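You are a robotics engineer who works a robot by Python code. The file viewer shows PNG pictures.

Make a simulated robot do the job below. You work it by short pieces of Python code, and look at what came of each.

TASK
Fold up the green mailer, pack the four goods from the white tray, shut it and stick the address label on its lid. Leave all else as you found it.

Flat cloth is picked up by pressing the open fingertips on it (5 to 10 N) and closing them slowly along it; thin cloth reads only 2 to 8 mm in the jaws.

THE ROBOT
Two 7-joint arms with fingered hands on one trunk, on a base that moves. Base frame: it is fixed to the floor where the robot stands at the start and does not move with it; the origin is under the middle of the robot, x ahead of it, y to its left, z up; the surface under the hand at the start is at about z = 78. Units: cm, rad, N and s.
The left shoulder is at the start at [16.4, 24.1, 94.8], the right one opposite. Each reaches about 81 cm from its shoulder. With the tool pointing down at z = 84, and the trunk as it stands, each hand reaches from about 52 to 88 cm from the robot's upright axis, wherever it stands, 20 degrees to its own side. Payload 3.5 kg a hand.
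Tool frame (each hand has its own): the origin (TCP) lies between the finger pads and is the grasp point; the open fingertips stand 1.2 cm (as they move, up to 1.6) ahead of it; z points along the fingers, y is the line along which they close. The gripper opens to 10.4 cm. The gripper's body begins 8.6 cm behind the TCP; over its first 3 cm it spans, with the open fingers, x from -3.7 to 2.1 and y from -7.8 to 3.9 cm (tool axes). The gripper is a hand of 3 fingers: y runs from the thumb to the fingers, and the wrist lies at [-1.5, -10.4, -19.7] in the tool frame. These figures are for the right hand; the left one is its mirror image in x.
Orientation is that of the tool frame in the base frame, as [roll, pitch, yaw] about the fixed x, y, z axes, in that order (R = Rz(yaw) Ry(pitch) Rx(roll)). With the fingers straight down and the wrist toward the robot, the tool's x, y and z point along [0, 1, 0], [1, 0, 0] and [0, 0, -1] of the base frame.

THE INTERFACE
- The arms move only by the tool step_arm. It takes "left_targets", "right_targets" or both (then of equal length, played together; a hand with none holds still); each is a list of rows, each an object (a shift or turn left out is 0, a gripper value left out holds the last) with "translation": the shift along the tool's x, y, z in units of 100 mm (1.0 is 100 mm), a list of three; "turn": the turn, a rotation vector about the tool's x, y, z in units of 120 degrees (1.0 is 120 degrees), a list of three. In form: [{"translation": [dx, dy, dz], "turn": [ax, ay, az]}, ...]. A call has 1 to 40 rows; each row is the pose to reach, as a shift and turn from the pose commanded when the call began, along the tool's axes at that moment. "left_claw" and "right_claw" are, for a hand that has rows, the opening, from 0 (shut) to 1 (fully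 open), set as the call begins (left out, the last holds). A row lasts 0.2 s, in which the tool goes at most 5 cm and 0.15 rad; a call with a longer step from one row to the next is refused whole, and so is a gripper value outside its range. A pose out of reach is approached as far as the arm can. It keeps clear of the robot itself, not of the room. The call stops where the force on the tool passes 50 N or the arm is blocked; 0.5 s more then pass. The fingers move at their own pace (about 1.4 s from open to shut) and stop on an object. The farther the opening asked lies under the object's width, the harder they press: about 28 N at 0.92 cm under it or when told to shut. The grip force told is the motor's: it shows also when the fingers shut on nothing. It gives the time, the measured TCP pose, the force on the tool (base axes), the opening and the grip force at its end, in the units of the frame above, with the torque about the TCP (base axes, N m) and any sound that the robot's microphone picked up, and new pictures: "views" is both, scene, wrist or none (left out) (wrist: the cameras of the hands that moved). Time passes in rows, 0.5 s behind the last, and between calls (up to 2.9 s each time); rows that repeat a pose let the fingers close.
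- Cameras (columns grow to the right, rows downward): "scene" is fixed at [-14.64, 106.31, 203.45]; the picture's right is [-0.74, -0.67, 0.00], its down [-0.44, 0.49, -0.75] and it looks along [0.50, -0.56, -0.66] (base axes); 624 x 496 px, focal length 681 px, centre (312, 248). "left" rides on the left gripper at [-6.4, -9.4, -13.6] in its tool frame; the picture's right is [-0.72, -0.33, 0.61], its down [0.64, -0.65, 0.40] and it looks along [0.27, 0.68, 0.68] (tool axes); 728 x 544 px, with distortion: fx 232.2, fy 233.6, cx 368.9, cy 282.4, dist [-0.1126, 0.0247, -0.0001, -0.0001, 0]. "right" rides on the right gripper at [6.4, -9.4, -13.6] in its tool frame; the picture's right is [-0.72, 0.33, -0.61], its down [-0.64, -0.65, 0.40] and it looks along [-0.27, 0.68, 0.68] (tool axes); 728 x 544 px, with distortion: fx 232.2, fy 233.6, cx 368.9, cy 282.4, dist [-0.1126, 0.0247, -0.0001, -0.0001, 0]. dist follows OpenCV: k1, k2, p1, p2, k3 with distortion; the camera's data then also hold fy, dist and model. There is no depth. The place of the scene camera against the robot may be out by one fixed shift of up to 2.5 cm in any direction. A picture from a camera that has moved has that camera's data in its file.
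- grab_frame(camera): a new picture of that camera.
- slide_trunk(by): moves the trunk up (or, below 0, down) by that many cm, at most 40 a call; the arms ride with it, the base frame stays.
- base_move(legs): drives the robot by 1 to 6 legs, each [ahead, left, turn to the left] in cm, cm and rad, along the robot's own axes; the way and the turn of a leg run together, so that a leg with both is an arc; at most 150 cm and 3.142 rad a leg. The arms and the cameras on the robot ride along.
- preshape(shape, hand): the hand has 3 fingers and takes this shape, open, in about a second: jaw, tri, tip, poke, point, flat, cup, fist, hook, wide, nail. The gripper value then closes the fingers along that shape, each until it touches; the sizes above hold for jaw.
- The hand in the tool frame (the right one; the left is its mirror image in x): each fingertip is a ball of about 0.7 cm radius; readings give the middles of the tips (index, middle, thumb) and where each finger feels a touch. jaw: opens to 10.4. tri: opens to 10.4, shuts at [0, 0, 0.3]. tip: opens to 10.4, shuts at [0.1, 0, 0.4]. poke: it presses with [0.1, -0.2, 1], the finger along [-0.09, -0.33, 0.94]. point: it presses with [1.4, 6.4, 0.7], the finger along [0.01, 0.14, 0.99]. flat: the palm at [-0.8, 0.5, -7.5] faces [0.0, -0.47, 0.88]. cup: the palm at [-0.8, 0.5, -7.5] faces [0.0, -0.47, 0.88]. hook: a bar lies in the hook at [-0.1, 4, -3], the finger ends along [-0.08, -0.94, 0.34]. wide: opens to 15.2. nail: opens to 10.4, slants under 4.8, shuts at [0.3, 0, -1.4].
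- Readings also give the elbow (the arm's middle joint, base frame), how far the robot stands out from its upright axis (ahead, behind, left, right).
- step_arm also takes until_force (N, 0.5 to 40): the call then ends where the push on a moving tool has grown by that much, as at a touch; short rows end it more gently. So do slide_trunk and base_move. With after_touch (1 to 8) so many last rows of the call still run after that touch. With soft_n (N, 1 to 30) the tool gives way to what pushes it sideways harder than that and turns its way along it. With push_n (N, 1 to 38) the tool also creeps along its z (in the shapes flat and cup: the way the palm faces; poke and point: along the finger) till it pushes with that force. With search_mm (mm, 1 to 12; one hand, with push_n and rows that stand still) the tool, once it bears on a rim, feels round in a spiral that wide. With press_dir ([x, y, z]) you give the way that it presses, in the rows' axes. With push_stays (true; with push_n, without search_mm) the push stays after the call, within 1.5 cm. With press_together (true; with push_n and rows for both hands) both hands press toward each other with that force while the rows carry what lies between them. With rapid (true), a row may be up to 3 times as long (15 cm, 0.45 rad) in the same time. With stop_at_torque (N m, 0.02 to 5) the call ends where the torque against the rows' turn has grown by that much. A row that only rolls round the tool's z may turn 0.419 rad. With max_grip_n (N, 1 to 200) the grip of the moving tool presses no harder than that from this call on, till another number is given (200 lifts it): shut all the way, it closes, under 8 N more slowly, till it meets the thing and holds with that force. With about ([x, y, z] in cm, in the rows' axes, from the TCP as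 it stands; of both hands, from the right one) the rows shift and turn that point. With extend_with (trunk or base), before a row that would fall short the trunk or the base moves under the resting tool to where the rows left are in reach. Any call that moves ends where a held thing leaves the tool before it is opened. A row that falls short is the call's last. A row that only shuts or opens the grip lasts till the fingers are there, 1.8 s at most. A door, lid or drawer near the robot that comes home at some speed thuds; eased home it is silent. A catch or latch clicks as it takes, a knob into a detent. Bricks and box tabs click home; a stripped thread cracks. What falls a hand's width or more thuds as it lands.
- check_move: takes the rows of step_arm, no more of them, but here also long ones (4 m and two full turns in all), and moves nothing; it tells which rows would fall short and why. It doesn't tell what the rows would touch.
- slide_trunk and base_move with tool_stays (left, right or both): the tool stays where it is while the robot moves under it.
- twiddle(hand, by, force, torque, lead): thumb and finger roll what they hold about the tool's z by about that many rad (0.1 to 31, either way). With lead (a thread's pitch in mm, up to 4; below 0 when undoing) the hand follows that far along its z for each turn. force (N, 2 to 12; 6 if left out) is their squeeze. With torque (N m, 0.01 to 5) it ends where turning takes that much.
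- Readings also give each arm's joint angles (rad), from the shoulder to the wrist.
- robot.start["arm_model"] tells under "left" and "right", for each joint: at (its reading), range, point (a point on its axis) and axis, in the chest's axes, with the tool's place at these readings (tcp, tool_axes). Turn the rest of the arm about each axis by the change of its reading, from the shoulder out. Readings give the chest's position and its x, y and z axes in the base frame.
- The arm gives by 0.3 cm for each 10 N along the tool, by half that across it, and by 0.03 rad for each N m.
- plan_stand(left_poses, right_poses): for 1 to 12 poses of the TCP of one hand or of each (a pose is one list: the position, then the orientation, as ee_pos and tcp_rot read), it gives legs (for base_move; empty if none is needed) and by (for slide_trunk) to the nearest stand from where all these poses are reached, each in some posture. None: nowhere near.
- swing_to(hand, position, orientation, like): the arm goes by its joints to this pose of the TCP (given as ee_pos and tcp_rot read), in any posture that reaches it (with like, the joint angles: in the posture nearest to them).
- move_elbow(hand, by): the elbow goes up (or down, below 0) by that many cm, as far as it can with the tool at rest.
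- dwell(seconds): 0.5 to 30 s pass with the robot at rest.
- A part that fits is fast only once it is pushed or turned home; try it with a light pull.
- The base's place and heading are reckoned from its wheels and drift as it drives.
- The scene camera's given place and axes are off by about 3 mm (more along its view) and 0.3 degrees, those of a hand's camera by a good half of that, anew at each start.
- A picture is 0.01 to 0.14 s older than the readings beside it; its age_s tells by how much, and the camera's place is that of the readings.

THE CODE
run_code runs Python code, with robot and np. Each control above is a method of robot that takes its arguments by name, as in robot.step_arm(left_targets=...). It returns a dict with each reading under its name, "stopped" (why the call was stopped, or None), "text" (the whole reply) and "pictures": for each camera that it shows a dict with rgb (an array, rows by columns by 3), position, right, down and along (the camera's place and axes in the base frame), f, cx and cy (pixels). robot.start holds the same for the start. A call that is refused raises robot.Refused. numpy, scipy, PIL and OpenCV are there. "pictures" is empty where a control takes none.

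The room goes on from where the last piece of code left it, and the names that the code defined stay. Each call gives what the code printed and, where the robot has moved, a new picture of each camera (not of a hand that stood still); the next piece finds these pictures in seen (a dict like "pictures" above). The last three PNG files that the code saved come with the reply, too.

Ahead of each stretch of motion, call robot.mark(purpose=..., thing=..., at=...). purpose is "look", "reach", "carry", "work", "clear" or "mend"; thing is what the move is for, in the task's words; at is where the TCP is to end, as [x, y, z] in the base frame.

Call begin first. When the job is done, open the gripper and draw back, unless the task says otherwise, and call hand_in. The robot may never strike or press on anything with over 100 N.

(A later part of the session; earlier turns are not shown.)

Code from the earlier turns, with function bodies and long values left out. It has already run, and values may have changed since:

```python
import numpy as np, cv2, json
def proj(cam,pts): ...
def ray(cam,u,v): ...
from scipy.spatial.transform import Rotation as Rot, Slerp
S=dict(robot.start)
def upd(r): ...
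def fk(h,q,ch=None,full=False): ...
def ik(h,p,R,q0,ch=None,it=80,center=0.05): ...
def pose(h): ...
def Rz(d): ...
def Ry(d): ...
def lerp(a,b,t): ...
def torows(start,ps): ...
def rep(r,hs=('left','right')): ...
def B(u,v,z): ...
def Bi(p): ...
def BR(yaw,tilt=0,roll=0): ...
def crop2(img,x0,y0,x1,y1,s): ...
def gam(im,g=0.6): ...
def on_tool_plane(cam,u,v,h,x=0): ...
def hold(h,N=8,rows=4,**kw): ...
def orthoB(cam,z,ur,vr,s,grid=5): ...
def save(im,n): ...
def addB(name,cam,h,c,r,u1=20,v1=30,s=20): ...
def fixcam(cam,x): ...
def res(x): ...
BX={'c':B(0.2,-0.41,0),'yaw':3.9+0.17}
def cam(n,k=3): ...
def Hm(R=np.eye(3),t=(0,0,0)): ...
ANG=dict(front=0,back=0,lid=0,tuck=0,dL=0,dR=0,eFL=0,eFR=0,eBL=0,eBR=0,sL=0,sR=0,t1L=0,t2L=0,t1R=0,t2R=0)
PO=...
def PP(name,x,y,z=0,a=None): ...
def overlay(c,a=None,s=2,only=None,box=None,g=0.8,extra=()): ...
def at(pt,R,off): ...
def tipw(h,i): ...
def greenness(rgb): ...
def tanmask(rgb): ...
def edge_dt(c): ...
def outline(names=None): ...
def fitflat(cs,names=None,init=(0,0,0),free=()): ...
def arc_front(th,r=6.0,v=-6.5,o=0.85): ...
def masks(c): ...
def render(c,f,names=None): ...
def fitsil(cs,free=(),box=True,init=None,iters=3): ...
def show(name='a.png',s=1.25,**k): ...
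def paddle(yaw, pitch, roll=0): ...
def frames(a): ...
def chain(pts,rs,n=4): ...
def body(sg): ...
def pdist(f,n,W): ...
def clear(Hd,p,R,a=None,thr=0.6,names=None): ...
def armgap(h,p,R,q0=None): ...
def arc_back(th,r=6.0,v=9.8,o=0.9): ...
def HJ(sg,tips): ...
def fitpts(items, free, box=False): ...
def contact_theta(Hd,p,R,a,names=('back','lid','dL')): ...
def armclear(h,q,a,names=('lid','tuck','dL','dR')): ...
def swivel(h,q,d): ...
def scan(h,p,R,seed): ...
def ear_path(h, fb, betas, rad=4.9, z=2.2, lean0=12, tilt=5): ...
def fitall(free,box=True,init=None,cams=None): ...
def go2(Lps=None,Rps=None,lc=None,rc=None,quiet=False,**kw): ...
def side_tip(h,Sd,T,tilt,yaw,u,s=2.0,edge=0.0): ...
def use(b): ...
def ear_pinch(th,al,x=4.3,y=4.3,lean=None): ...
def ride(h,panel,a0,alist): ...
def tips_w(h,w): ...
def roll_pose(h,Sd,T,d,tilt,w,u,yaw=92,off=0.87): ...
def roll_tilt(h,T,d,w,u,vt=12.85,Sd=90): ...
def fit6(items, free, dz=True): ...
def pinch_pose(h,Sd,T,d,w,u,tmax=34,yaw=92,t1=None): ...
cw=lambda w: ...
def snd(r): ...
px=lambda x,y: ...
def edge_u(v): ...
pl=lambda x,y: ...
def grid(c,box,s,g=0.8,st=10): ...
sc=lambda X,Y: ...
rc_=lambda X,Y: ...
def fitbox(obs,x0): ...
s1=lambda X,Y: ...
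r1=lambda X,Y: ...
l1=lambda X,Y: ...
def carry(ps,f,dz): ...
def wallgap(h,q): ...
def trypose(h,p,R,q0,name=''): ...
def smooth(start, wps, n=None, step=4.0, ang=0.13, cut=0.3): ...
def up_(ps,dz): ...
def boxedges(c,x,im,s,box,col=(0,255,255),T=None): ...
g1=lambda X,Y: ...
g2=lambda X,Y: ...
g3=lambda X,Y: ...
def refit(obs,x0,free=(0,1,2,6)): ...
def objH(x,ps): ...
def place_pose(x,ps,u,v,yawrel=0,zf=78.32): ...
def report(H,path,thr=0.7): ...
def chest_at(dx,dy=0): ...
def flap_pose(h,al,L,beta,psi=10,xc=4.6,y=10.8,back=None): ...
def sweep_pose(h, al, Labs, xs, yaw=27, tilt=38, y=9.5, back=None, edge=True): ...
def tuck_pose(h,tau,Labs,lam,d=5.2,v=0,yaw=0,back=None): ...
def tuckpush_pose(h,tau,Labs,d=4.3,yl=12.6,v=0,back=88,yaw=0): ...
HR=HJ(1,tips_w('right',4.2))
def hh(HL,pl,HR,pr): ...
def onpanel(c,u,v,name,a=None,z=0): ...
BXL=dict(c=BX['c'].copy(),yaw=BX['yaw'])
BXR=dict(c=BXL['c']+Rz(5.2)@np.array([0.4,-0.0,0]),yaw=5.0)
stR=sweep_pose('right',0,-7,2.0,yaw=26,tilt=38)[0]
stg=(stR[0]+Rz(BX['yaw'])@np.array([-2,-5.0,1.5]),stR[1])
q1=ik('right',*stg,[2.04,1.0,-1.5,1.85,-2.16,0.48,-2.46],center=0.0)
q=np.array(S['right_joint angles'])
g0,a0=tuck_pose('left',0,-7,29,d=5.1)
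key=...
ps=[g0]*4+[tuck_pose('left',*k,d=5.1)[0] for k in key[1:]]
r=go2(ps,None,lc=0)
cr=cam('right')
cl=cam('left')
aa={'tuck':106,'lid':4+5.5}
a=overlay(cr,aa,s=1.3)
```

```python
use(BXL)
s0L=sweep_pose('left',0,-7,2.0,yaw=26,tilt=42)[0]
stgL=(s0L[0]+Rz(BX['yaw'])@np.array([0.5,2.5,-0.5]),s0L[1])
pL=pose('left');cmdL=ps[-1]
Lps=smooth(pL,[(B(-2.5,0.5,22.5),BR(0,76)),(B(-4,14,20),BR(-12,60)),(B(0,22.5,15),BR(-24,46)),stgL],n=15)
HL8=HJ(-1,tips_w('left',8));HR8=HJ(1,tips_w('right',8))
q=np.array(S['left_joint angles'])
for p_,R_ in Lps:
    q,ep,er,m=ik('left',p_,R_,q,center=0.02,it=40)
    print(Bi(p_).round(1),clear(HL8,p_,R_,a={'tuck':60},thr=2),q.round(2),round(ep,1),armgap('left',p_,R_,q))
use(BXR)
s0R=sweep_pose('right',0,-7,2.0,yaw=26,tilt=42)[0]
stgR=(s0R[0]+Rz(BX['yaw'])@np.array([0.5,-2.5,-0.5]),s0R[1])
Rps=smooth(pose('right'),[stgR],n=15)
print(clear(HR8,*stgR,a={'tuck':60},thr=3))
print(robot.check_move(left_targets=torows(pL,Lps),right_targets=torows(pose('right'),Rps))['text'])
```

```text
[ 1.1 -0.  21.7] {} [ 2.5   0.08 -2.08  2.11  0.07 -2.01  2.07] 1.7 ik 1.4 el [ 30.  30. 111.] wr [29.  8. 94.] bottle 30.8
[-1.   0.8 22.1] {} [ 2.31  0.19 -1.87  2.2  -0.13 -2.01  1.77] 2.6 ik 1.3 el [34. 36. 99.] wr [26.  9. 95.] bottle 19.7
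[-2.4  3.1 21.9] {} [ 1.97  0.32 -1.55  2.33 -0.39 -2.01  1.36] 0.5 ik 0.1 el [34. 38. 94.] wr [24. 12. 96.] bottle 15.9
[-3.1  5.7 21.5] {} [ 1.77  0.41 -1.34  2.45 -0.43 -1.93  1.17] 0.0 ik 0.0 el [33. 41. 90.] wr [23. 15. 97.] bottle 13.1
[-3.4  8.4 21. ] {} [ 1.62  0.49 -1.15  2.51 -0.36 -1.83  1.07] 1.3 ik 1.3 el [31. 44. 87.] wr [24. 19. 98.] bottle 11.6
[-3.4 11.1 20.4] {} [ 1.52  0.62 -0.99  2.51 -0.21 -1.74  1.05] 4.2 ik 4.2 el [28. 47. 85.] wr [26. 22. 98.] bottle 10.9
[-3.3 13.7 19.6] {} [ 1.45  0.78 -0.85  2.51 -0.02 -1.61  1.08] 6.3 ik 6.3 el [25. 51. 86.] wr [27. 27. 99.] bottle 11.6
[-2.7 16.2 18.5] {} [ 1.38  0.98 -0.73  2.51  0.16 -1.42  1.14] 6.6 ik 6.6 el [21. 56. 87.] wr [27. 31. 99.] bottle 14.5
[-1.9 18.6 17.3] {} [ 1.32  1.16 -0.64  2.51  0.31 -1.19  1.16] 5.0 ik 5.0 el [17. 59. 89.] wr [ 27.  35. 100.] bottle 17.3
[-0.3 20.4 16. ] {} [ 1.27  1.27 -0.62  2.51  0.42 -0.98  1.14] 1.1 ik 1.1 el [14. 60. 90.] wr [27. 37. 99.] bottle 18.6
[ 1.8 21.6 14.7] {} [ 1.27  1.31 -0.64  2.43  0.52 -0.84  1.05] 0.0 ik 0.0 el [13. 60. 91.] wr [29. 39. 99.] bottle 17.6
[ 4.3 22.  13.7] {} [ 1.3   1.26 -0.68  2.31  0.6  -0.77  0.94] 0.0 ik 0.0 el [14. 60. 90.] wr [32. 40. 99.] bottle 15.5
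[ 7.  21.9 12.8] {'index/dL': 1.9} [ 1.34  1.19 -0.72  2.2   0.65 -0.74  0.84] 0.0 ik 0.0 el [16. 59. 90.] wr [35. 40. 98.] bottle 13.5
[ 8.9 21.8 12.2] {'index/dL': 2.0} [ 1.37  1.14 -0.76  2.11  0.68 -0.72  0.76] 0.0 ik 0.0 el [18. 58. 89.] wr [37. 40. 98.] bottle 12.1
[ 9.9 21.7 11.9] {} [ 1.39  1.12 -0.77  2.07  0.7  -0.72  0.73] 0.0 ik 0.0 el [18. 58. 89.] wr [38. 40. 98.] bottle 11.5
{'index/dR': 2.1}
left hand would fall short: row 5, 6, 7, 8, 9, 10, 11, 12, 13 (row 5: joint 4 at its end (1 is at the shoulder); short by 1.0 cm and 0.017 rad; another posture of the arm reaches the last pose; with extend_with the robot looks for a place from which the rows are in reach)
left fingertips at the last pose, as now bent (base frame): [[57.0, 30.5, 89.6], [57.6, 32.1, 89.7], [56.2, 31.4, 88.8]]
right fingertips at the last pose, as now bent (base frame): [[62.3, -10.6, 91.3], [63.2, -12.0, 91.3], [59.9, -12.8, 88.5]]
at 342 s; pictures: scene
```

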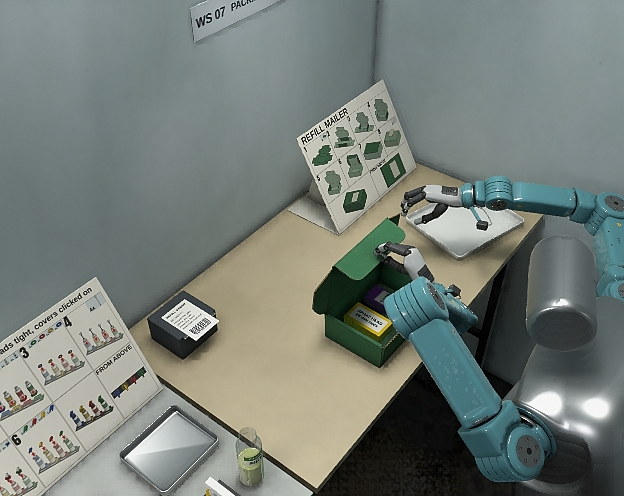

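```python
use(BXL)
Lps=smooth(pL,[(B(-0.8,0.3,22.3),BR(-3,72)),(B(0,8,21.5),BR(-10,48)),(B(3,20.5,17.5),BR(-24,38)),stgL],n=14)
q=np.array(S['left_joint angles'])
for p_,R_ in Lps:
    q,ep,er,m=ik('left',p_,R_,q,center=0.02,it=40)
    print(Bi(p_).round(1),clear(HL8,p_,R_,a={'tuck':60},thr=2),q.round(2),round(ep,1),armgap('left',p_,R_,q))
Rps=smooth(pose('right'),[stgR],n=8)
print(robot.check_move(left_targets=torows(pL,Lps),right_targets=torows(pose('right'),Rps+[Rps[-1]]*6))['text'])
```

```text
[ 1.3 -0.1 21.7] {'index/tuck': 2.0, 'middle/tuck': 1.9} [ 2.46  0.12 -2.04  2.11  0.03 -2.01  2.02] 0.9 ik 0.8 el [ 32.  32. 109.] wr [29.  9. 94.] bottle 27.6
[ 0.2  0.6 22. ] {} [ 2.31  0.24 -1.82  2.19 -0.07 -2.01  1.77] 0.2 ik 0.2 el [ 33.  36. 104.] wr [27. 10. 96.] bottle 22.0
[-0.4  1.9 22.1] {} [ 2.19  0.33 -1.64  2.27 -0.07 -1.96  1.6 ] 0.0 ik 0.0 el [ 33.  39. 101.] wr [26. 12. 98.] bottle 18.5
[-0.5  3.5 22. ] {} [ 2.11  0.41 -1.5   2.32  0.01 -1.9   1.5 ] 0.0 ik 0.0 el [ 33.  41. 100.] wr [ 26.  14. 100.] bottle 16.0
[-0.2  5.4 21.7] {} [ 2.08  0.51 -1.39  2.36  0.14 -1.83  1.45] 0.0 ik 0.0 el [32. 44. 99.] wr [ 26.  16. 102.] bottle 14.2
[ 0.1  7.7 21.3] {} [ 2.08  0.63 -1.32  2.39  0.29 -1.72  1.42] 0.0 ik 0.0 el [30. 47. 99.] wr [ 27.  20. 104.] bottle 12.9
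[ 0.7 10.5 20.6] {} [ 2.06  0.78 -1.25  2.41  0.43 -1.57  1.36] 0.0 ik 0.0 el [28. 51. 98.] wr [ 27.  24. 105.] bottle 12.7
[ 1.3 13.4 19.8] {} [ 2.02  0.93 -1.2   2.4   0.54 -1.39  1.28] 0.0 ik 0.0 el [25. 54. 97.] wr [ 28.  28. 105.] bottle 14.1
[ 2.1 16.1 18.8] {} [ 1.96  1.07 -1.15  2.38  0.64 -1.21  1.18] 0.0 ik 0.0 el [21. 57. 96.] wr [ 30.  31. 105.] bottle 16.3
[ 3.2 18.7 17.6] {} [ 1.9   1.18 -1.13  2.32  0.72 -1.02  1.06] 0.0 ik 0.0 el [19. 58. 96.] wr [ 31.  35. 104.] bottle 17.2
[ 5.1 20.4 15.9] {'index/dL': 1.5} [ 1.83  1.23 -1.12  2.25  0.74 -0.87  0.98] 0.0 ik 0.0 el [17. 59. 95.] wr [ 33.  38. 103.] bottle 16.1
[ 7.3 21.3 14. ] {'index/dL': 1.2} [ 1.76  1.23 -1.13  2.17  0.7  -0.74  0.93] 0.0 ik 0.0 el [17. 59. 94.] wr [ 35.  39. 101.] bottle 14.2
[ 9.  21.6 12.6] {'index/dL': 1.7} [ 1.7   1.21 -1.13  2.1   0.65 -0.66  0.92] 0.0 ik 0.0 el [17. 59. 93.] wr [37. 40. 99.] bottle 12.7
[ 9.9 21.7 11.9] {} [ 1.66  1.2  -1.12  2.07  0.63 -0.62  0.91] 0.0 ik 0.0 el [18. 59. 93.] wr [38. 40. 98.] bottle 12.0
every row is in reach
left fingertips at the last pose, as now bent (base frame): [[57.0, 30.5, 89.6], [57.6, 32.1, 89.7], [56.2, 31.4, 88.8]]
right fingertips at the last pose, as now bent (base frame): [[62.3, -10.6, 91.3], [63.2, -12.0, 91.3], [59.9, -12.8, 88.5]]
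at 342 s; pictures: scene
```

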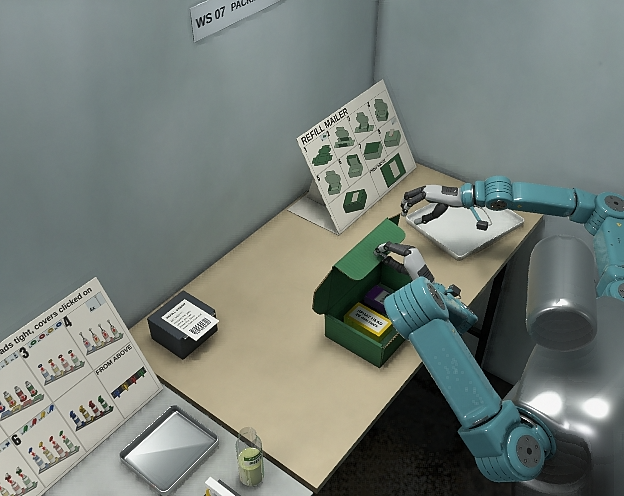

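```python
use(BXL)
stgL=(s0L[0]+Rz(BX['yaw'])@np.array([0.5,3.0,-0.5]),s0L[1])
Lps=[pL]+smooth(pL,[(B(-0.8,0.3,22.3),BR(-3,72)),(B(0,8,21.5),BR(-10,48)),(B(3,22,17.5),BR(-24,38)),stgL],n=14)
report(HL8,[],thr=1)
print([clear(HL8,p_,R_,a={'tuck':60},thr=2) for p_,R_ in Lps[-5:]])
Rps=smooth(pose('right'),[stgR],n=10)
robot.mark(purpose='reach',thing='dust flaps of the mailer',at=stgL[0].round(1).tolist())
r=go2(Lps,[pose('right')]*4+Rps,lc=cw(8),rc=cw(8))
cr=cam('right');cl=cam('left');cs=cam('scene')
ANG['tuck']=58
use(BXR);a=overlay(cr,s=1.3);use(BXL);save(np.hstack([overlay(cl,s=1.3),a]),'lr.png')
save(overlay(cs,s=7,box=(270,170,460,380)),'s_box.png')
```

```text
[{}, {}, {}, {}, {}]
t 348.2 stopped: None
  left [56.41, 31.85, 89.52] rot [2.434, 0.005, 1.215] F [-0.1, -0.3, -0.3] T [0.02, -0.01, 0.02] op 6.78 grip 0.0 elb [16.94, 59.16, 99.07]
     tips [[-0.61, 3.99, 0.42], [1.11, 3.93, 0.38], [0.0, -4.15, 0.36]] q [2.34, 1.232, -1.915, 2.084, 0.454, -0.501, 1.292]
  right [61.26, -11.94, 90.13] rot [2.407, 0.006, 2.114] F [-0.3, 0.4, 0.1] T [0.03, 0.04, 0.04] op 6.79 grip 0.0 elb [21.72, -40.75, 94.7]
     tips [[0.6, 3.96, 0.41], [-1.08, 3.97, 0.39], [0.05, -4.08, 0.34]] q [1.909, 1.03, -1.401, 1.792, -2.18, 0.37, -2.541]
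   left joints allow a turn about the tool's z of : [0.524, -2.269]
   right joints allow a turn about the tool's z of : [6.283, 0.0]
at 348 s; pictures: scene, right, left, lr.png, s_box.png
```

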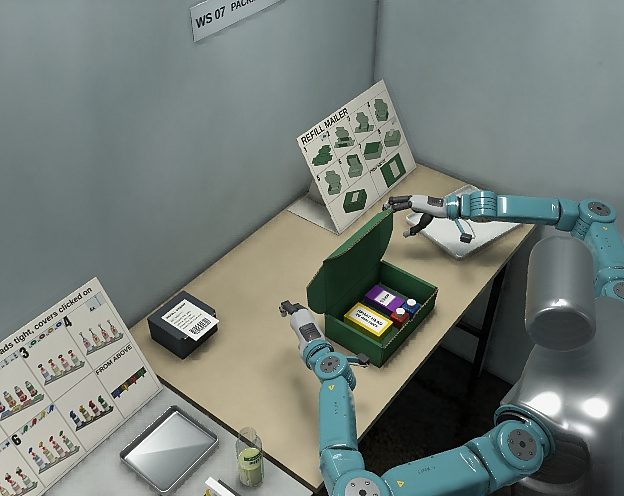

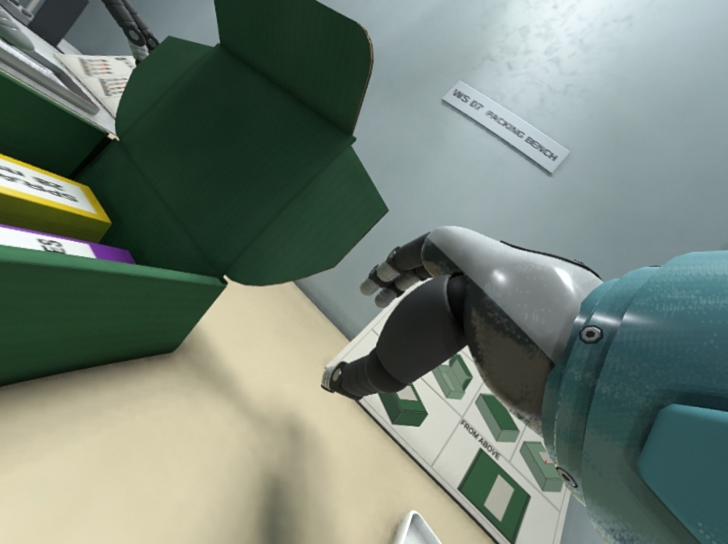

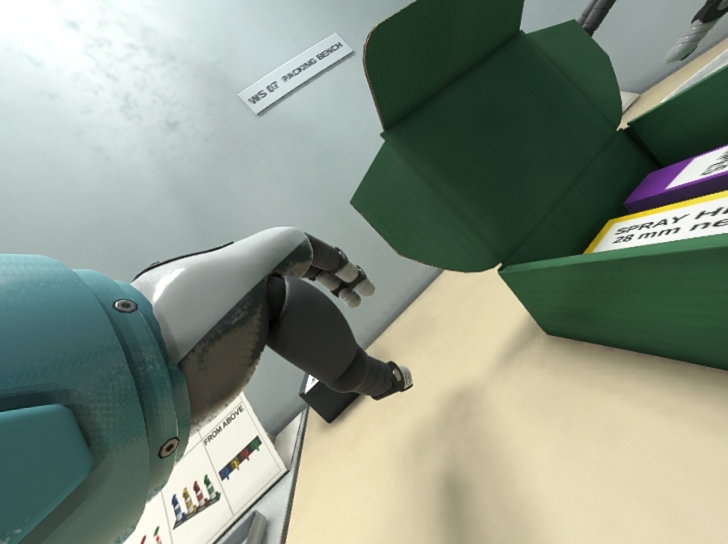

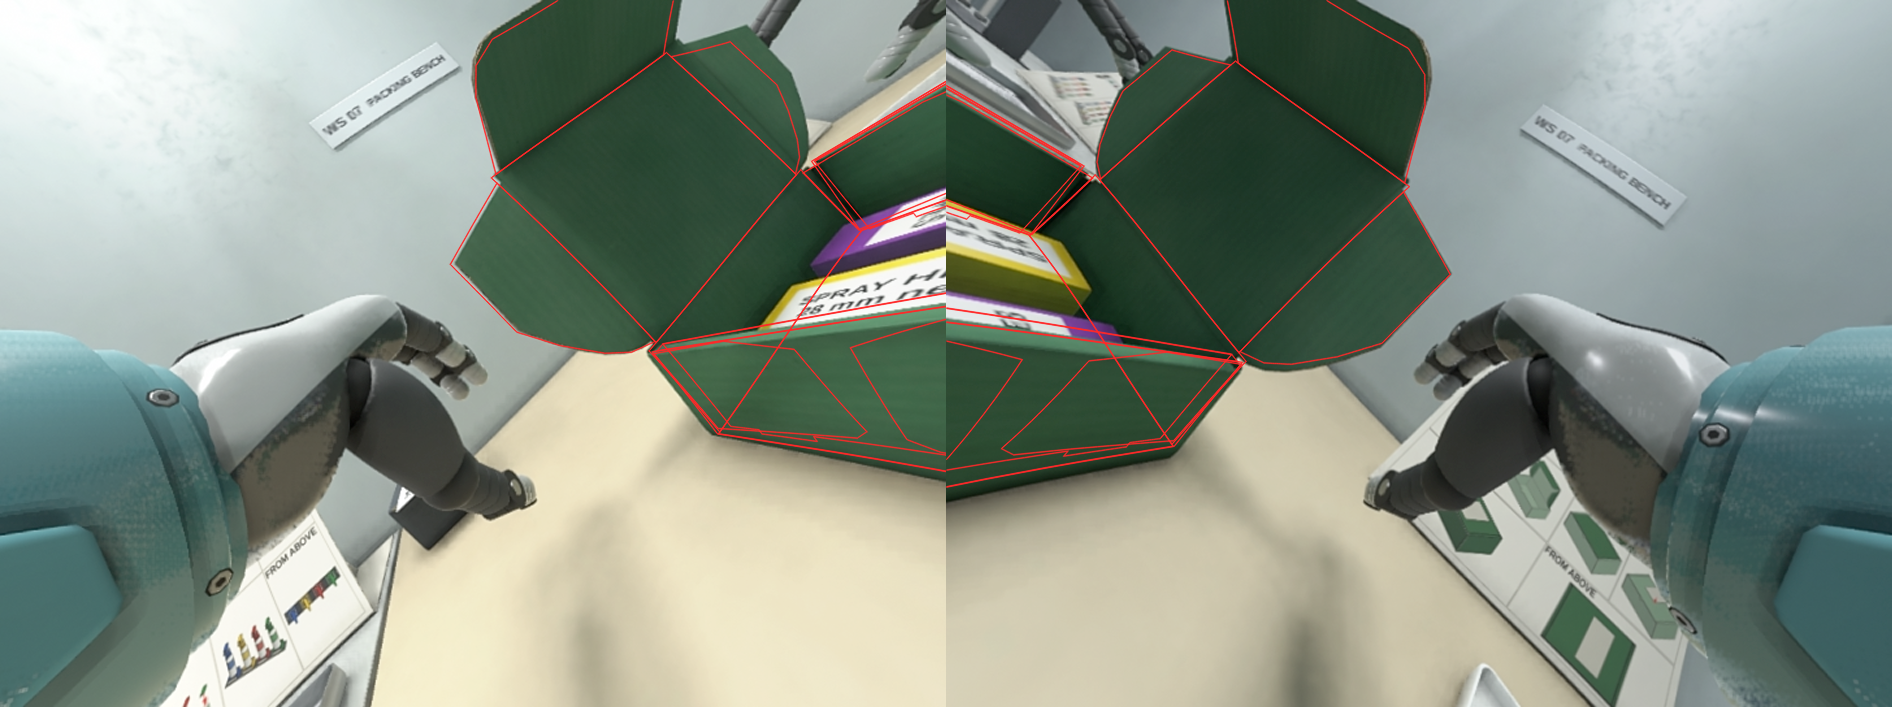

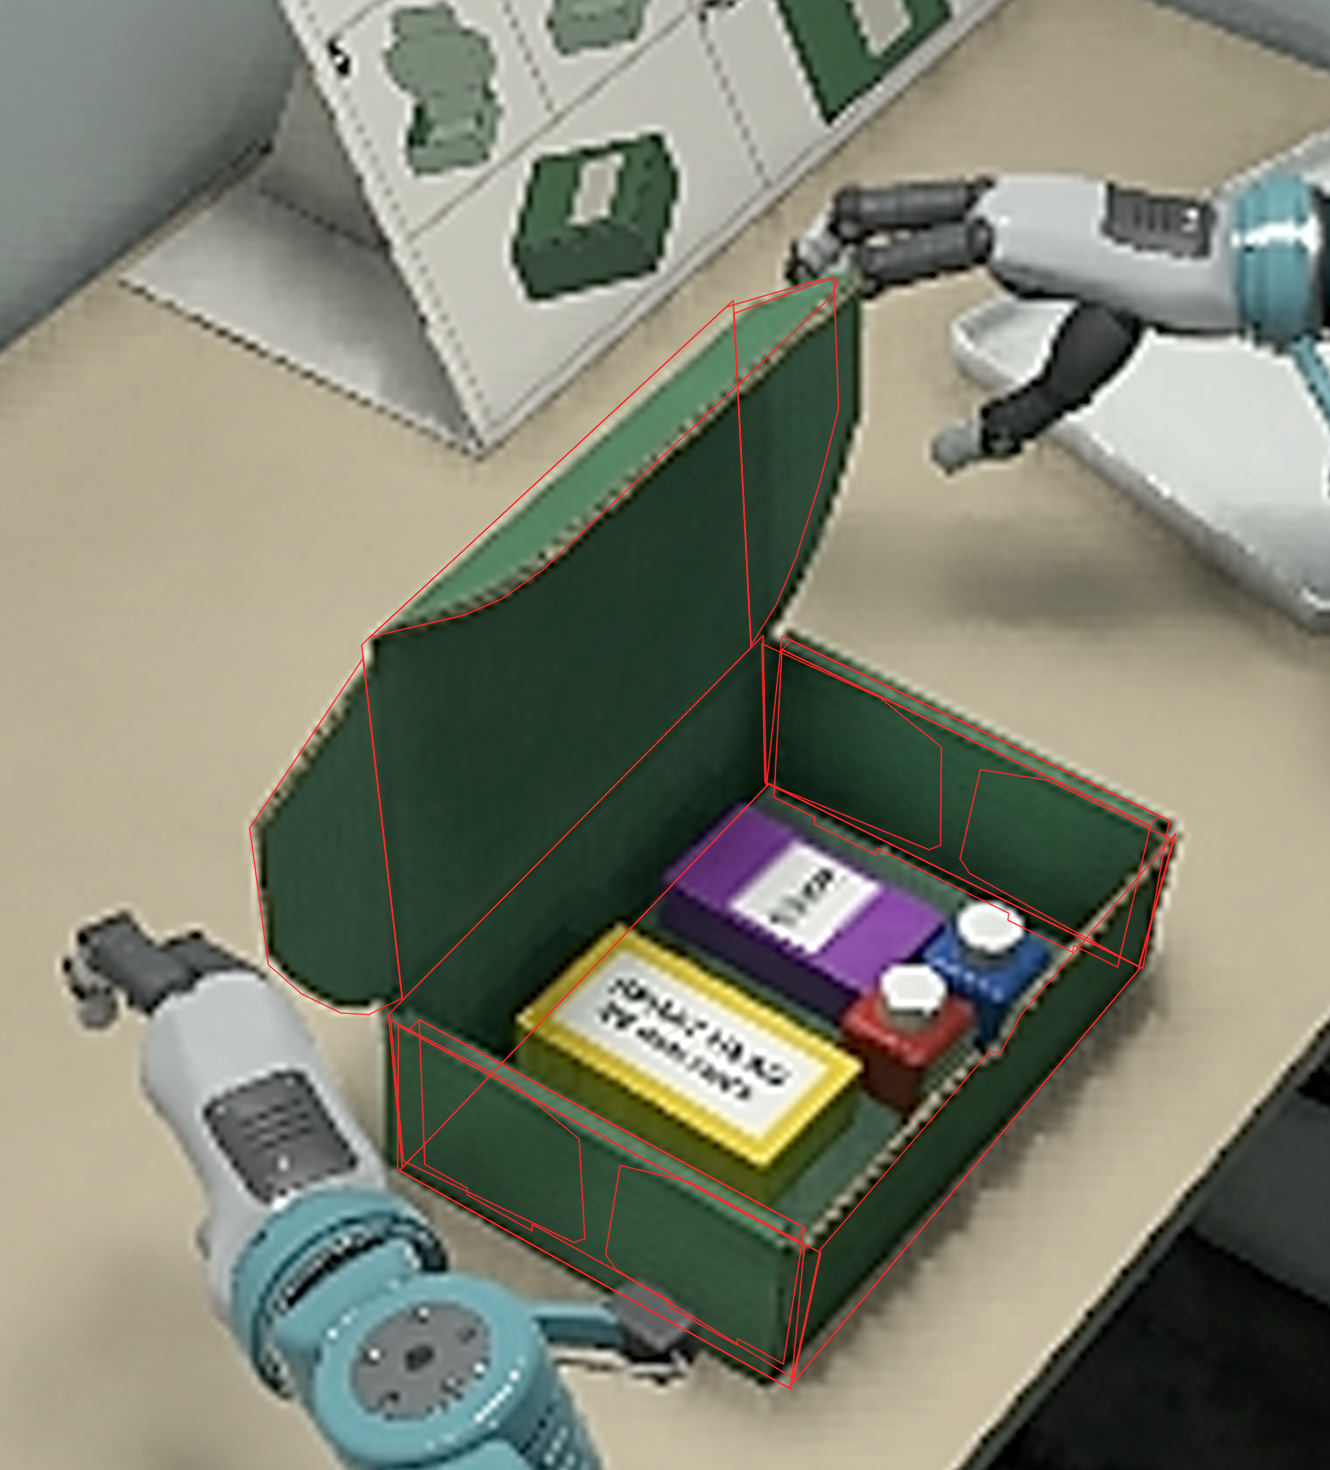

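```python
save(grid(cl,(300,0,728,400),4,g=0.7),'z1.png')
save(grid(cr,(0,0,440,410),4,g=0.7),'z2.png')
```

```text
at 348 s; pictures: z1.png, z2.png
```

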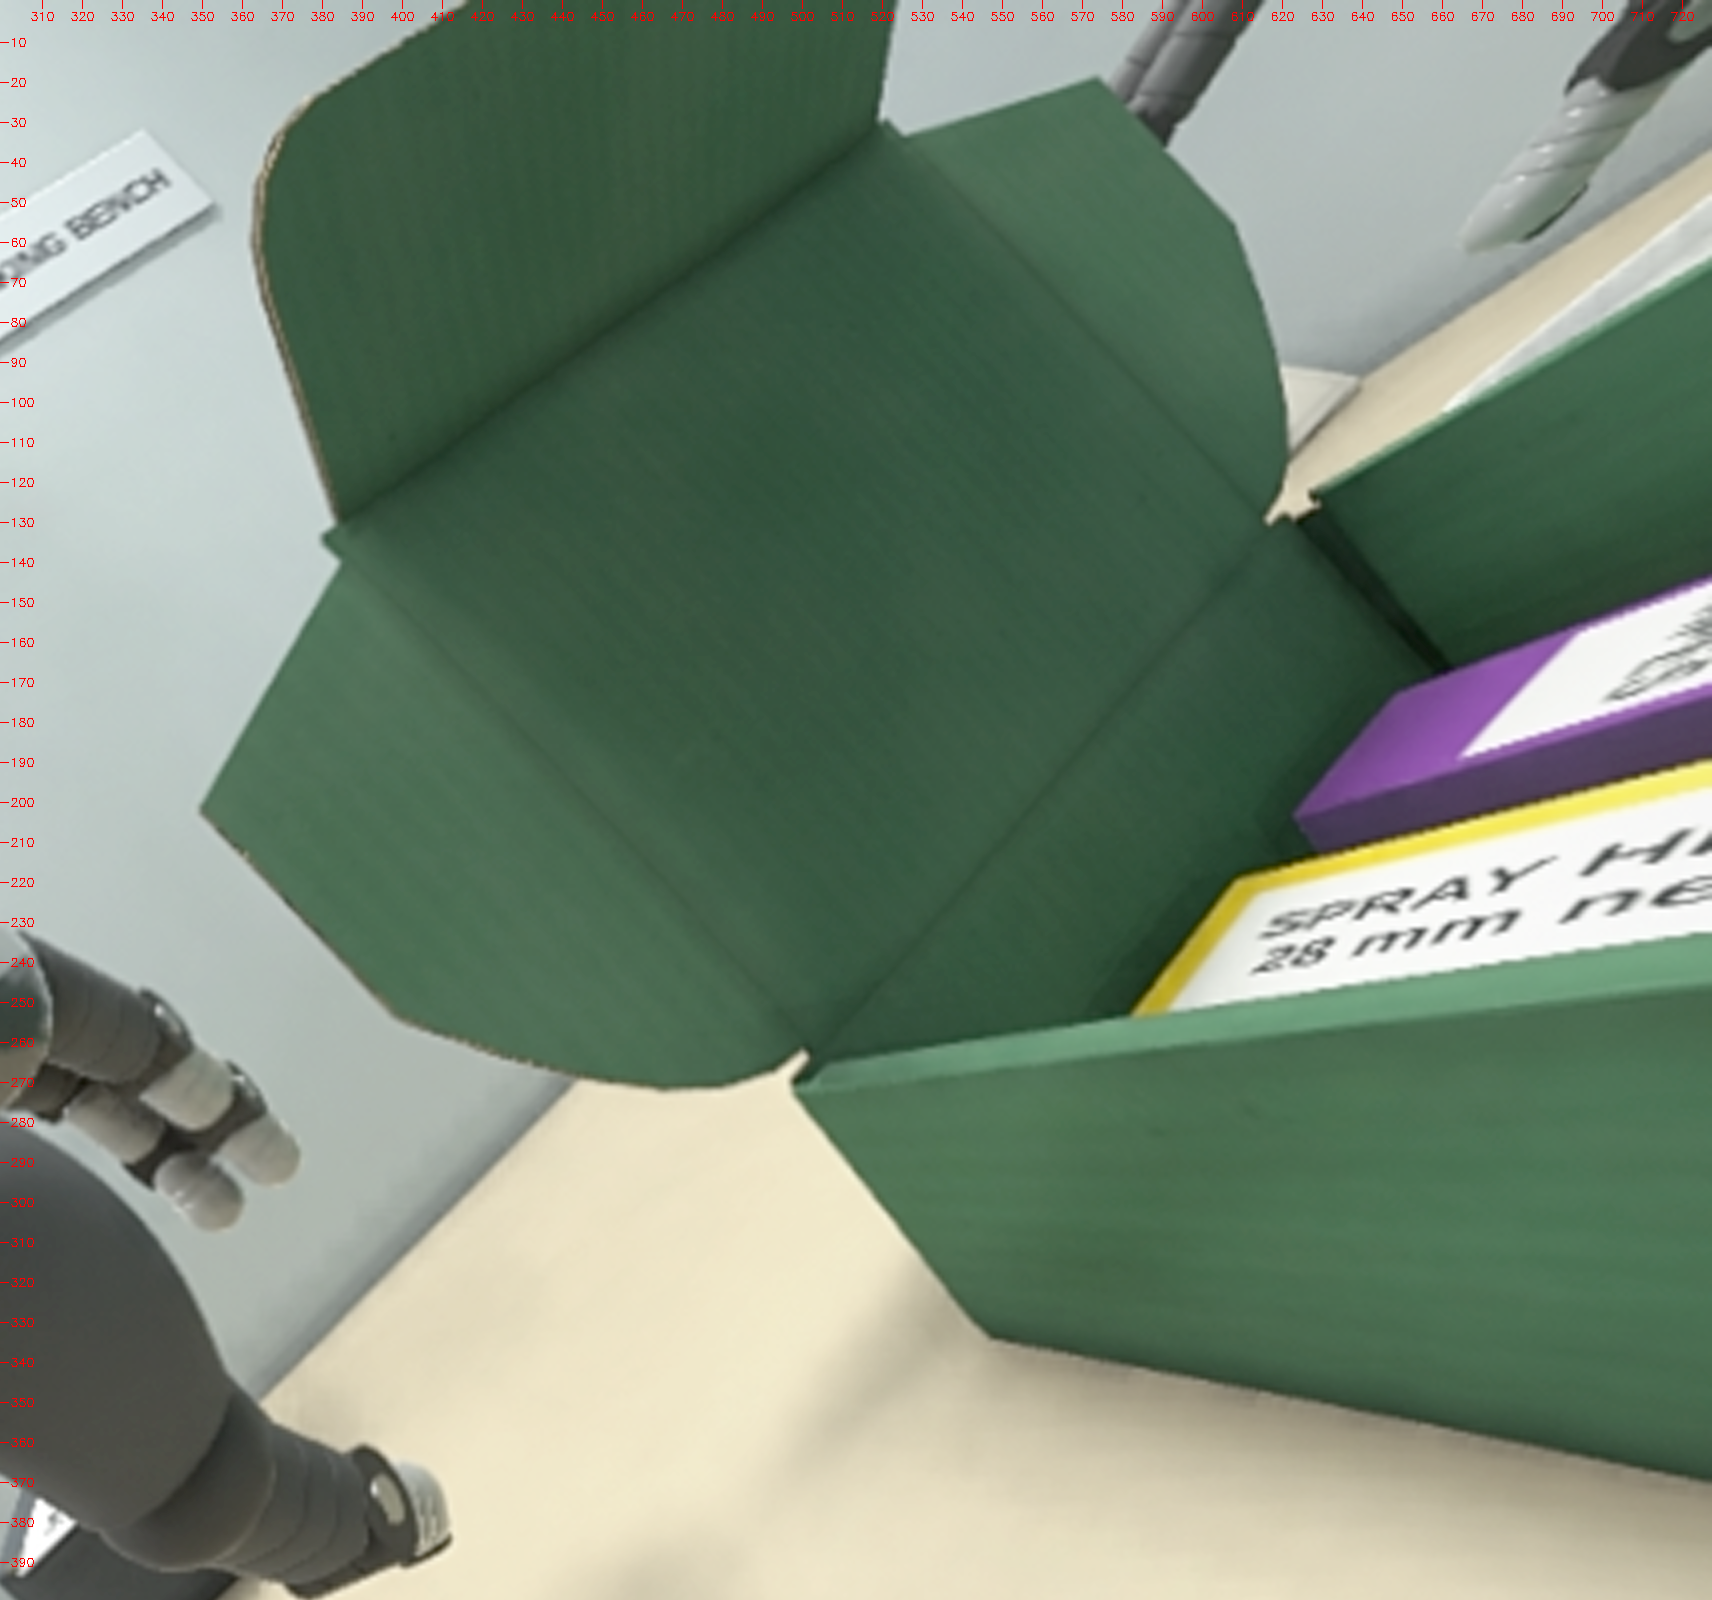

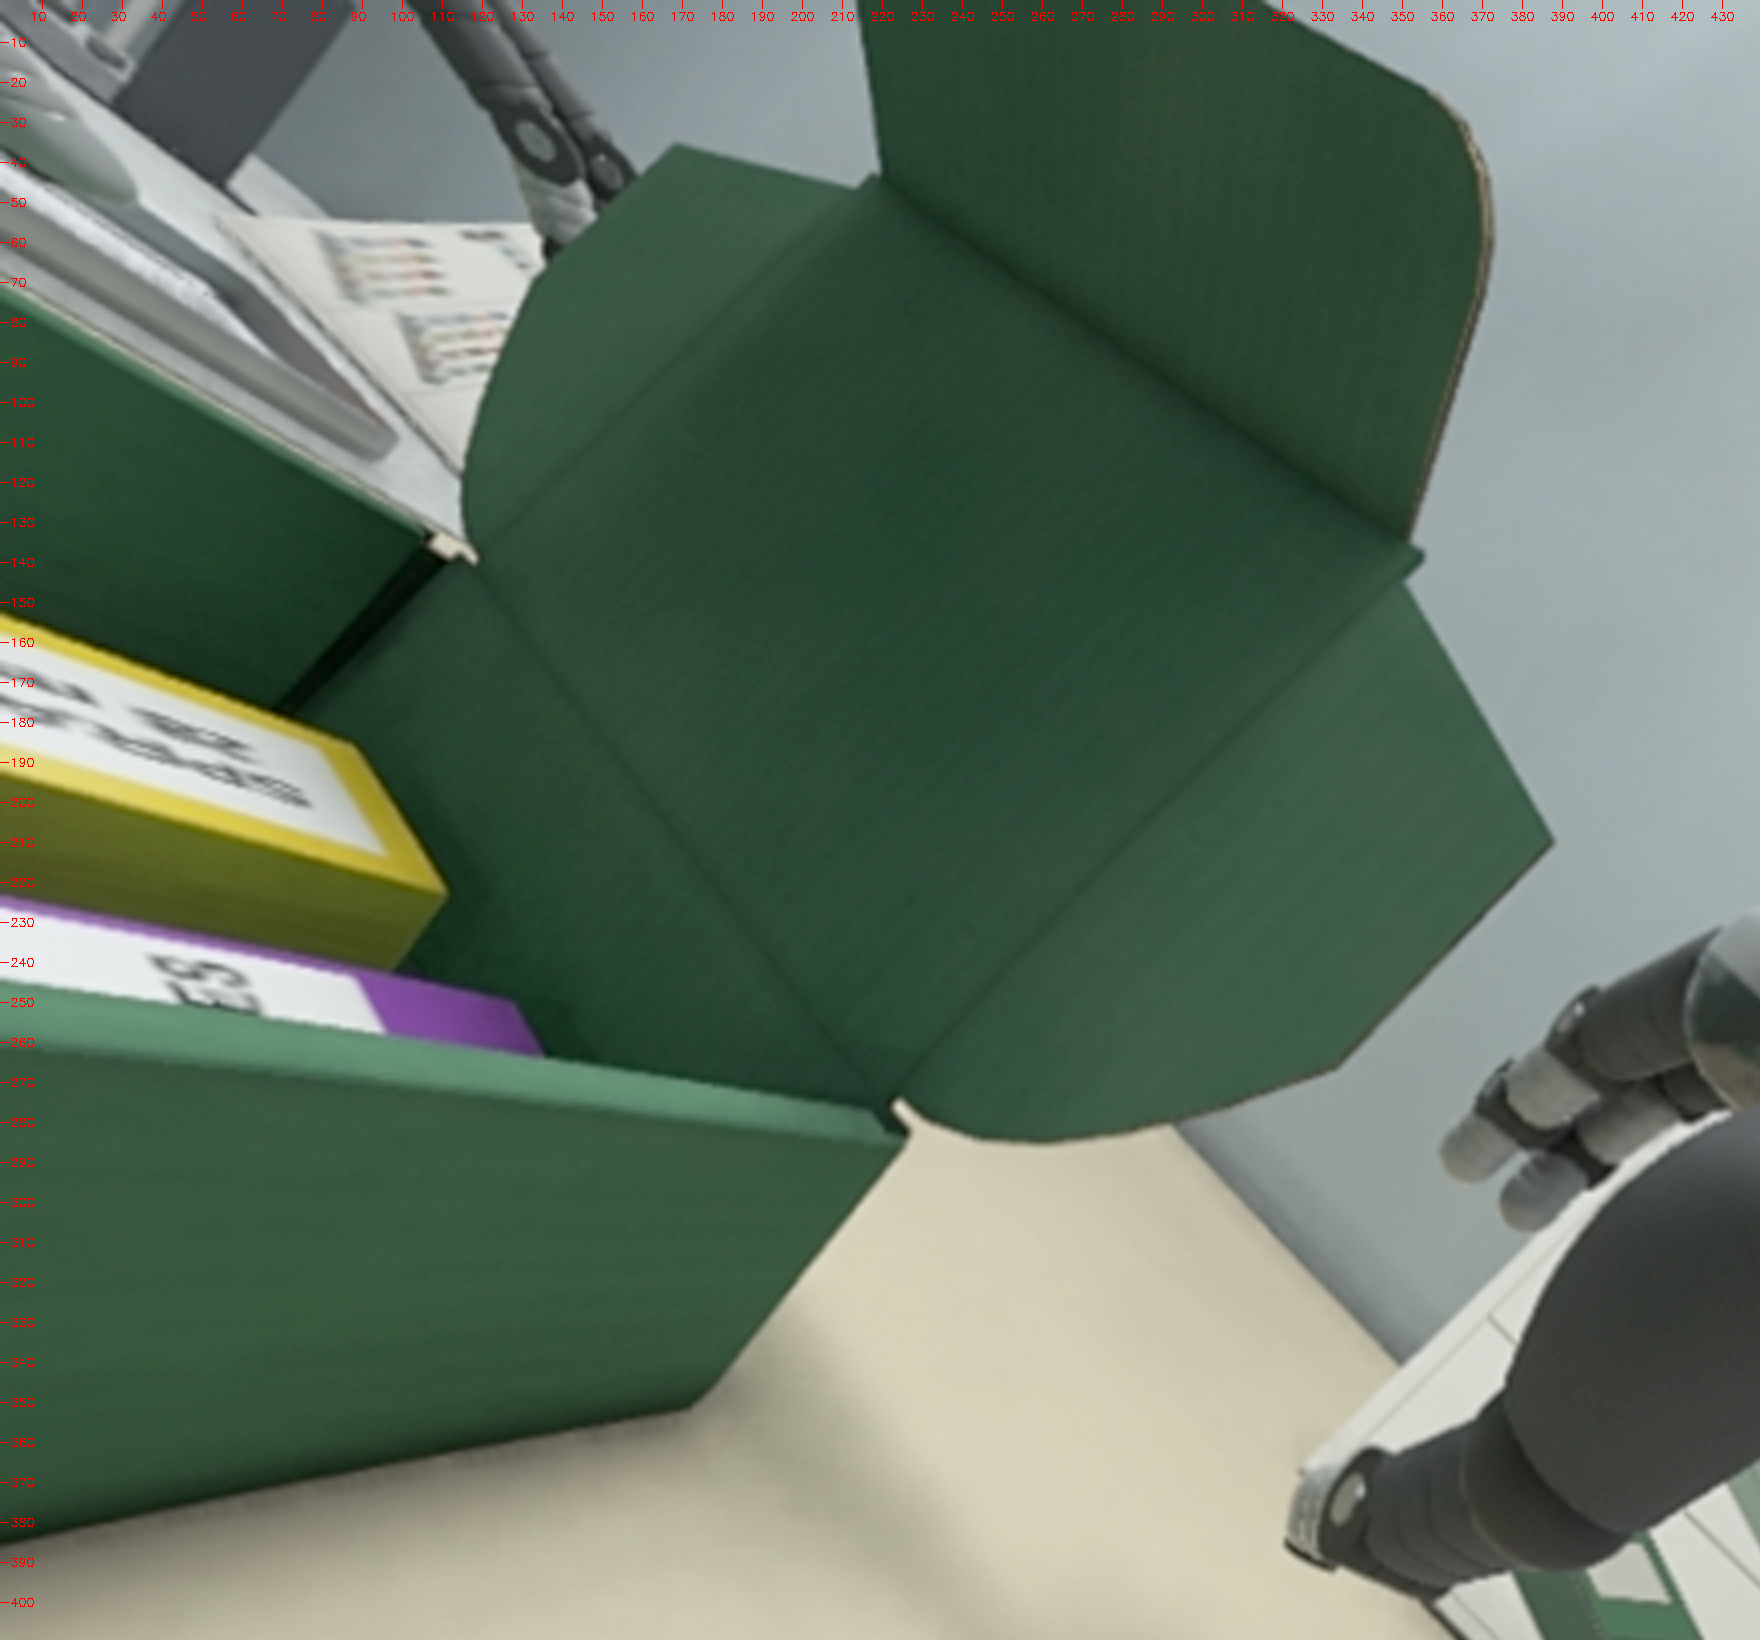

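```python
use(BXL)
itL=[(cl,'dL',(6.4,-12.5,0.1),(349.5,201.5)),(cl,'dL',(6.4,-6.7,0.0),(397.8,253.3)),(cl,'lid',(15.4,10.9,0.1),(380,134)),(cl,'lid',(0,10.9,0.1),(501.5,262)),(cl,'lid',(15.4,-10.9,0.1),(520.8,29.5)),(cl,'dR',(6.4,12.5,0.12),(574,18.5)),(cl,'dR',(6.4,6.7,0.12),(608.5,56.3)),(cl,'lid',(0,-10.9,0.1),(616.5,130)),(cl,'base',(8.0,11.99,-0.15),(547,333.8))]
s=fit6(itL,['lid','dL','dR']);print(s.fun.round(1));BXL=dict(c=BX['c'].copy(),yaw=BX['yaw']);AL=dict(ANG)
use(BXR)
itR=[(cr,'dR',(6.4,12.5,0.1),(388,210.3)),(cr,'dR',(6.4,6.7,0.0),(334,266.5)),(cr,'lid',(15.4,-10.9,0.1),(355.8,138.5)),(cr,'lid',(0,-10.9,0.1),(223.3,274)),(cr,'lid',(15.4,10.9,0.1),(217.8,42.8)),(cr,'dL',(6.4,-12.5,0.12),(168.5,35)),(cr,'dL',(6.4,-6.7,0.12),(133.3,69.5)),(cr,'lid',(0,10.9,0.1),(118.8,140.3)),(cr,'base',(8.0,-11.99,-0.15),(172.5,351.5))]
s=fit6(itR,['lid','dL','dR']);print(s.fun.round(1));BXR=dict(c=BX['c'].copy(),yaw=BX['yaw']);AR=dict(ANG)
def intool(h,c,u,v,x):
    p,R=pose(h);o=R.T@(c['position']-p);d=R.T@ray(c,u,v);return (o+d*(x-o[0])/d[0]).round(2)
for nm,uv,x in [('tip',(367,288),-0.61),('dip',(361,273),-1.2),('pip',(340.5,254.5),-1.4),('mcp',(305,250),-1.9)]: print('L',nm,intool('left',cl,*uv,x))
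for nm,uv,x in [('tip',(367,287.5),0.6),('dip',(373,272),1.2),('pip',(393,252.5),1.4),('mcp',(428,249),1.9)]: print('R',nm,intool('right',cr,*uv,x))
# the other hand's view
for h,c,uv in [('left',cr,(133,34.5)),('left',cr,(151,42))]: print(h,intool(h,c,*uv,-1.4),intool(h,c,*uv,0.3))
for h,c in(('left',cl),('right',cr)):
    print(h,proj(c,tipw(h,0)).round(1),proj(c,tipw(h,1)).round(1),proj(c,tipw(h,2)).round(1))
print('cross',proj(cr,tipw('left',2)).round(1),proj(cl,tipw('right',2)).round(1))
```

```text
{'lid': np.float64(0.8), 'dL': np.float64(1.3), 'dR': np.float64(-0.5)} [49.16  8.76 78.26] 2.9 rms 0.6
[-0.7 -0.2  0.4  0.7  0.3  0.   0.6  0.4 -0.1 -0.1 -0.6 -0.2 -0.4 -0.7  0.7  1.1 -0.3 -1.1 -0.2]
{'lid': np.float64(1.0), 'dL': np.float64(0.7), 'dR': np.float64(-0.2)} [49.29  8.51 78.14] 4.1 rms 0.6
[ 0.4 -0.3 -0.1  0.7 -0.5  0.1 -0.7  0.9  0.7 -0.5  0.8 -0.5 -0.  -0.1 -0.5  0.7  0.3 -1.3 -0.4]
L tip [-0.61  4.13  0.69]
L dip [-1.2   4.83 -0.46]
L pip [-1.4   5.16 -3.1 ]
L mcp [-1.9   1.08 -7.78]
R tip [0.6  3.53 0.17]
R dip [ 1.2   4.21 -1.  ]
R pip [ 1.4   4.73 -3.45]
R mcp [ 1.9   0.42 -8.2 ]
left [-1.4   4.29 -3.5 ] [ 0.3   4.21 -3.63]
left [-1.4   5.68 -3.47] [ 0.3   5.66 -3.6 ]
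left [365.6 287.9] [351.7 300.5] [398.1 377.7]
right [366.9 285.3] [380.7 297.1] [332.6 372.2]
cross [12.4 32.6] [673.   55.3]
at 348 s; pictures: none, as the robot has not moved
```

```python
ANG.update(lid=0.9,dL=0,dR=0,tuck=58)
def H8(h):
    sg=1 if h=='right' else -1;m=lambda p:[p[0]*sg,p[1],p[2]]
    H=HJ(sg,tips_w(h,8))
    H['index']=chain([m([0.6,3.97,0.4]),m([0.62,4.5,-0.8]),m([0.68,4.8,-3.3]),m([0.8,1.0,-8])],[.7,.75,.85,1.1])
    H['middle']=chain([m([-1.1,3.97,0.4]),m([-1.1,4.7,-0.8]),m([-1.15,5.6,-3.5]),m([-1.3,1.5,-8.2])],[.7,.75,.85,1.1])
    H['palm']=chain([m([0.5,0.6,-8.3]),m([0.2,-4,-13])],[1.6,2.2])+chain([m([-1.2,1,-8.3]),m([-1.6,-4,-13])],[1.6,2.2])
    return H
def fr(h): use(BXL if h=='left' else BXR)
def tip_pose(h,al,Labs,x,y,yaw,tilt,off=0.82):
    fr(h);sd='L' if h=='left' else 'R';sg=1 if h=='left' else -1
    a={'lid':Labs+90-ANG['back'],'d'+sd:al};R=BR(-sg*yaw,tilt)
    return at(PP('d'+sd,x,-sg*y,-off,a),R,[-0.6*sg,3.97,0.4]),a
def edge_pose(h,al,Labs,xs,y,yaw,tilt,gap=0.0):
    fr(h);sd='L' if h=='left' else 'R';sg=1 if h=='left' else -1
    a={'lid':Labs+90-ANG['back'],'d'+sd:al};R=BR(-sg*yaw,tilt)
    E=PP('d'+sd,6.4,-sg*y,-0.1,a);hd=Rz(BX['yaw']-sg*yaw)[:,0];side=-sg*R[:,0]
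    return at(E+hd*xs-side*(0.97+gap)-np.array([0,0,3.0]),R,[-0.6*sg,3.97,0.4]),a
for h in('left','right'):
    for yaw in(26,35,45,55):
        o=[]
        for tilt in(50,40,30,20,10):
            ps,a=tip_pose(h,96,58,3.2,8.5,yaw,tilt)
            q,ep,er,m=ik(h,*ps,S[h+'_joint angles'],center=0.02,it=70);o.append('%.1f/%.2f j4 %.2f j7 %.2f'%(ep,er,q[3],q[6]))
        print(h,yaw,o)
```

```text
left 26 ['1.3/0.03 j4 2.51 j7 1.60', '1.5/0.03 j4 2.51 j7 1.44', '0.0/0.00 j4 2.50 j7 1.29', '0.0/0.00 j4 2.40 j7 1.15', '0.0/0.00 j4 2.27 j7 1.02']
left 35 ['0.0/0.00 j4 2.46 j7 1.65', '0.0/0.00 j4 2.46 j7 1.33', '0.0/0.00 j4 2.42 j7 1.08', '0.0/0.00 j4 2.33 j7 0.89', '0.0/0.00 j4 2.21 j7 0.76']
left 45 ['0.0/0.00 j4 2.33 j7 1.72', '0.0/0.00 j4 2.34 j7 1.09', '0.0/0.00 j4 2.30 j7 0.68', '0.0/0.00 j4 2.23 j7 0.52', '0.0/0.00 j4 2.12 j7 0.44']
left 55 ['0.0/0.00 j4 2.17 j7 1.49', '0.0/0.00 j4 2.19 j7 1.01', '3.8/0.09 j4 2.17 j7 1.48', '0.0/0.00 j4 2.10 j7 0.07', '0.0/0.00 j4 2.01 j7 0.09']
right 26 ['0.0/0.00 j4 2.41 j7 -2.52', '0.0/0.00 j4 2.42 j7 -2.13', '0.0/0.00 j4 2.37 j7 -2.13', '0.0/0.00 j4 2.28 j7 -2.23', '0.0/0.00 j4 2.15 j7 -2.34']
right 35 ['0.0/0.00 j4 2.31 j7 -2.48', '0.0/0.00 j4 2.31 j7 -2.28', '0.0/0.00 j4 2.27 j7 -2.37', '0.0/0.00 j4 2.19 j7 -2.50', '0.0/0.00 j4 2.08 j7 -2.60']
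right 45 ['0.0/0.00 j4 2.16 j7 -2.50', '0.0/0.00 j4 2.17 j7 -2.56', '0.0/0.00 j4 2.14 j7 -2.86', '0.0/0.00 j4 2.07 j7 -2.92', '0.0/0.00 j4 1.97 j7 -2.94']
right 55 ['0.0/0.00 j4 1.99 j7 -2.36', '2.1/0.54 j4 1.99 j7 -3.00', '1.5/0.39 j4 1.97 j7 -3.00', '1.1/0.29 j4 1.93 j7 -3.00', '0.9/0.23 j4 1.85 j7 -3.00']
at 348 s; pictures: none, as the robot has not moved
```

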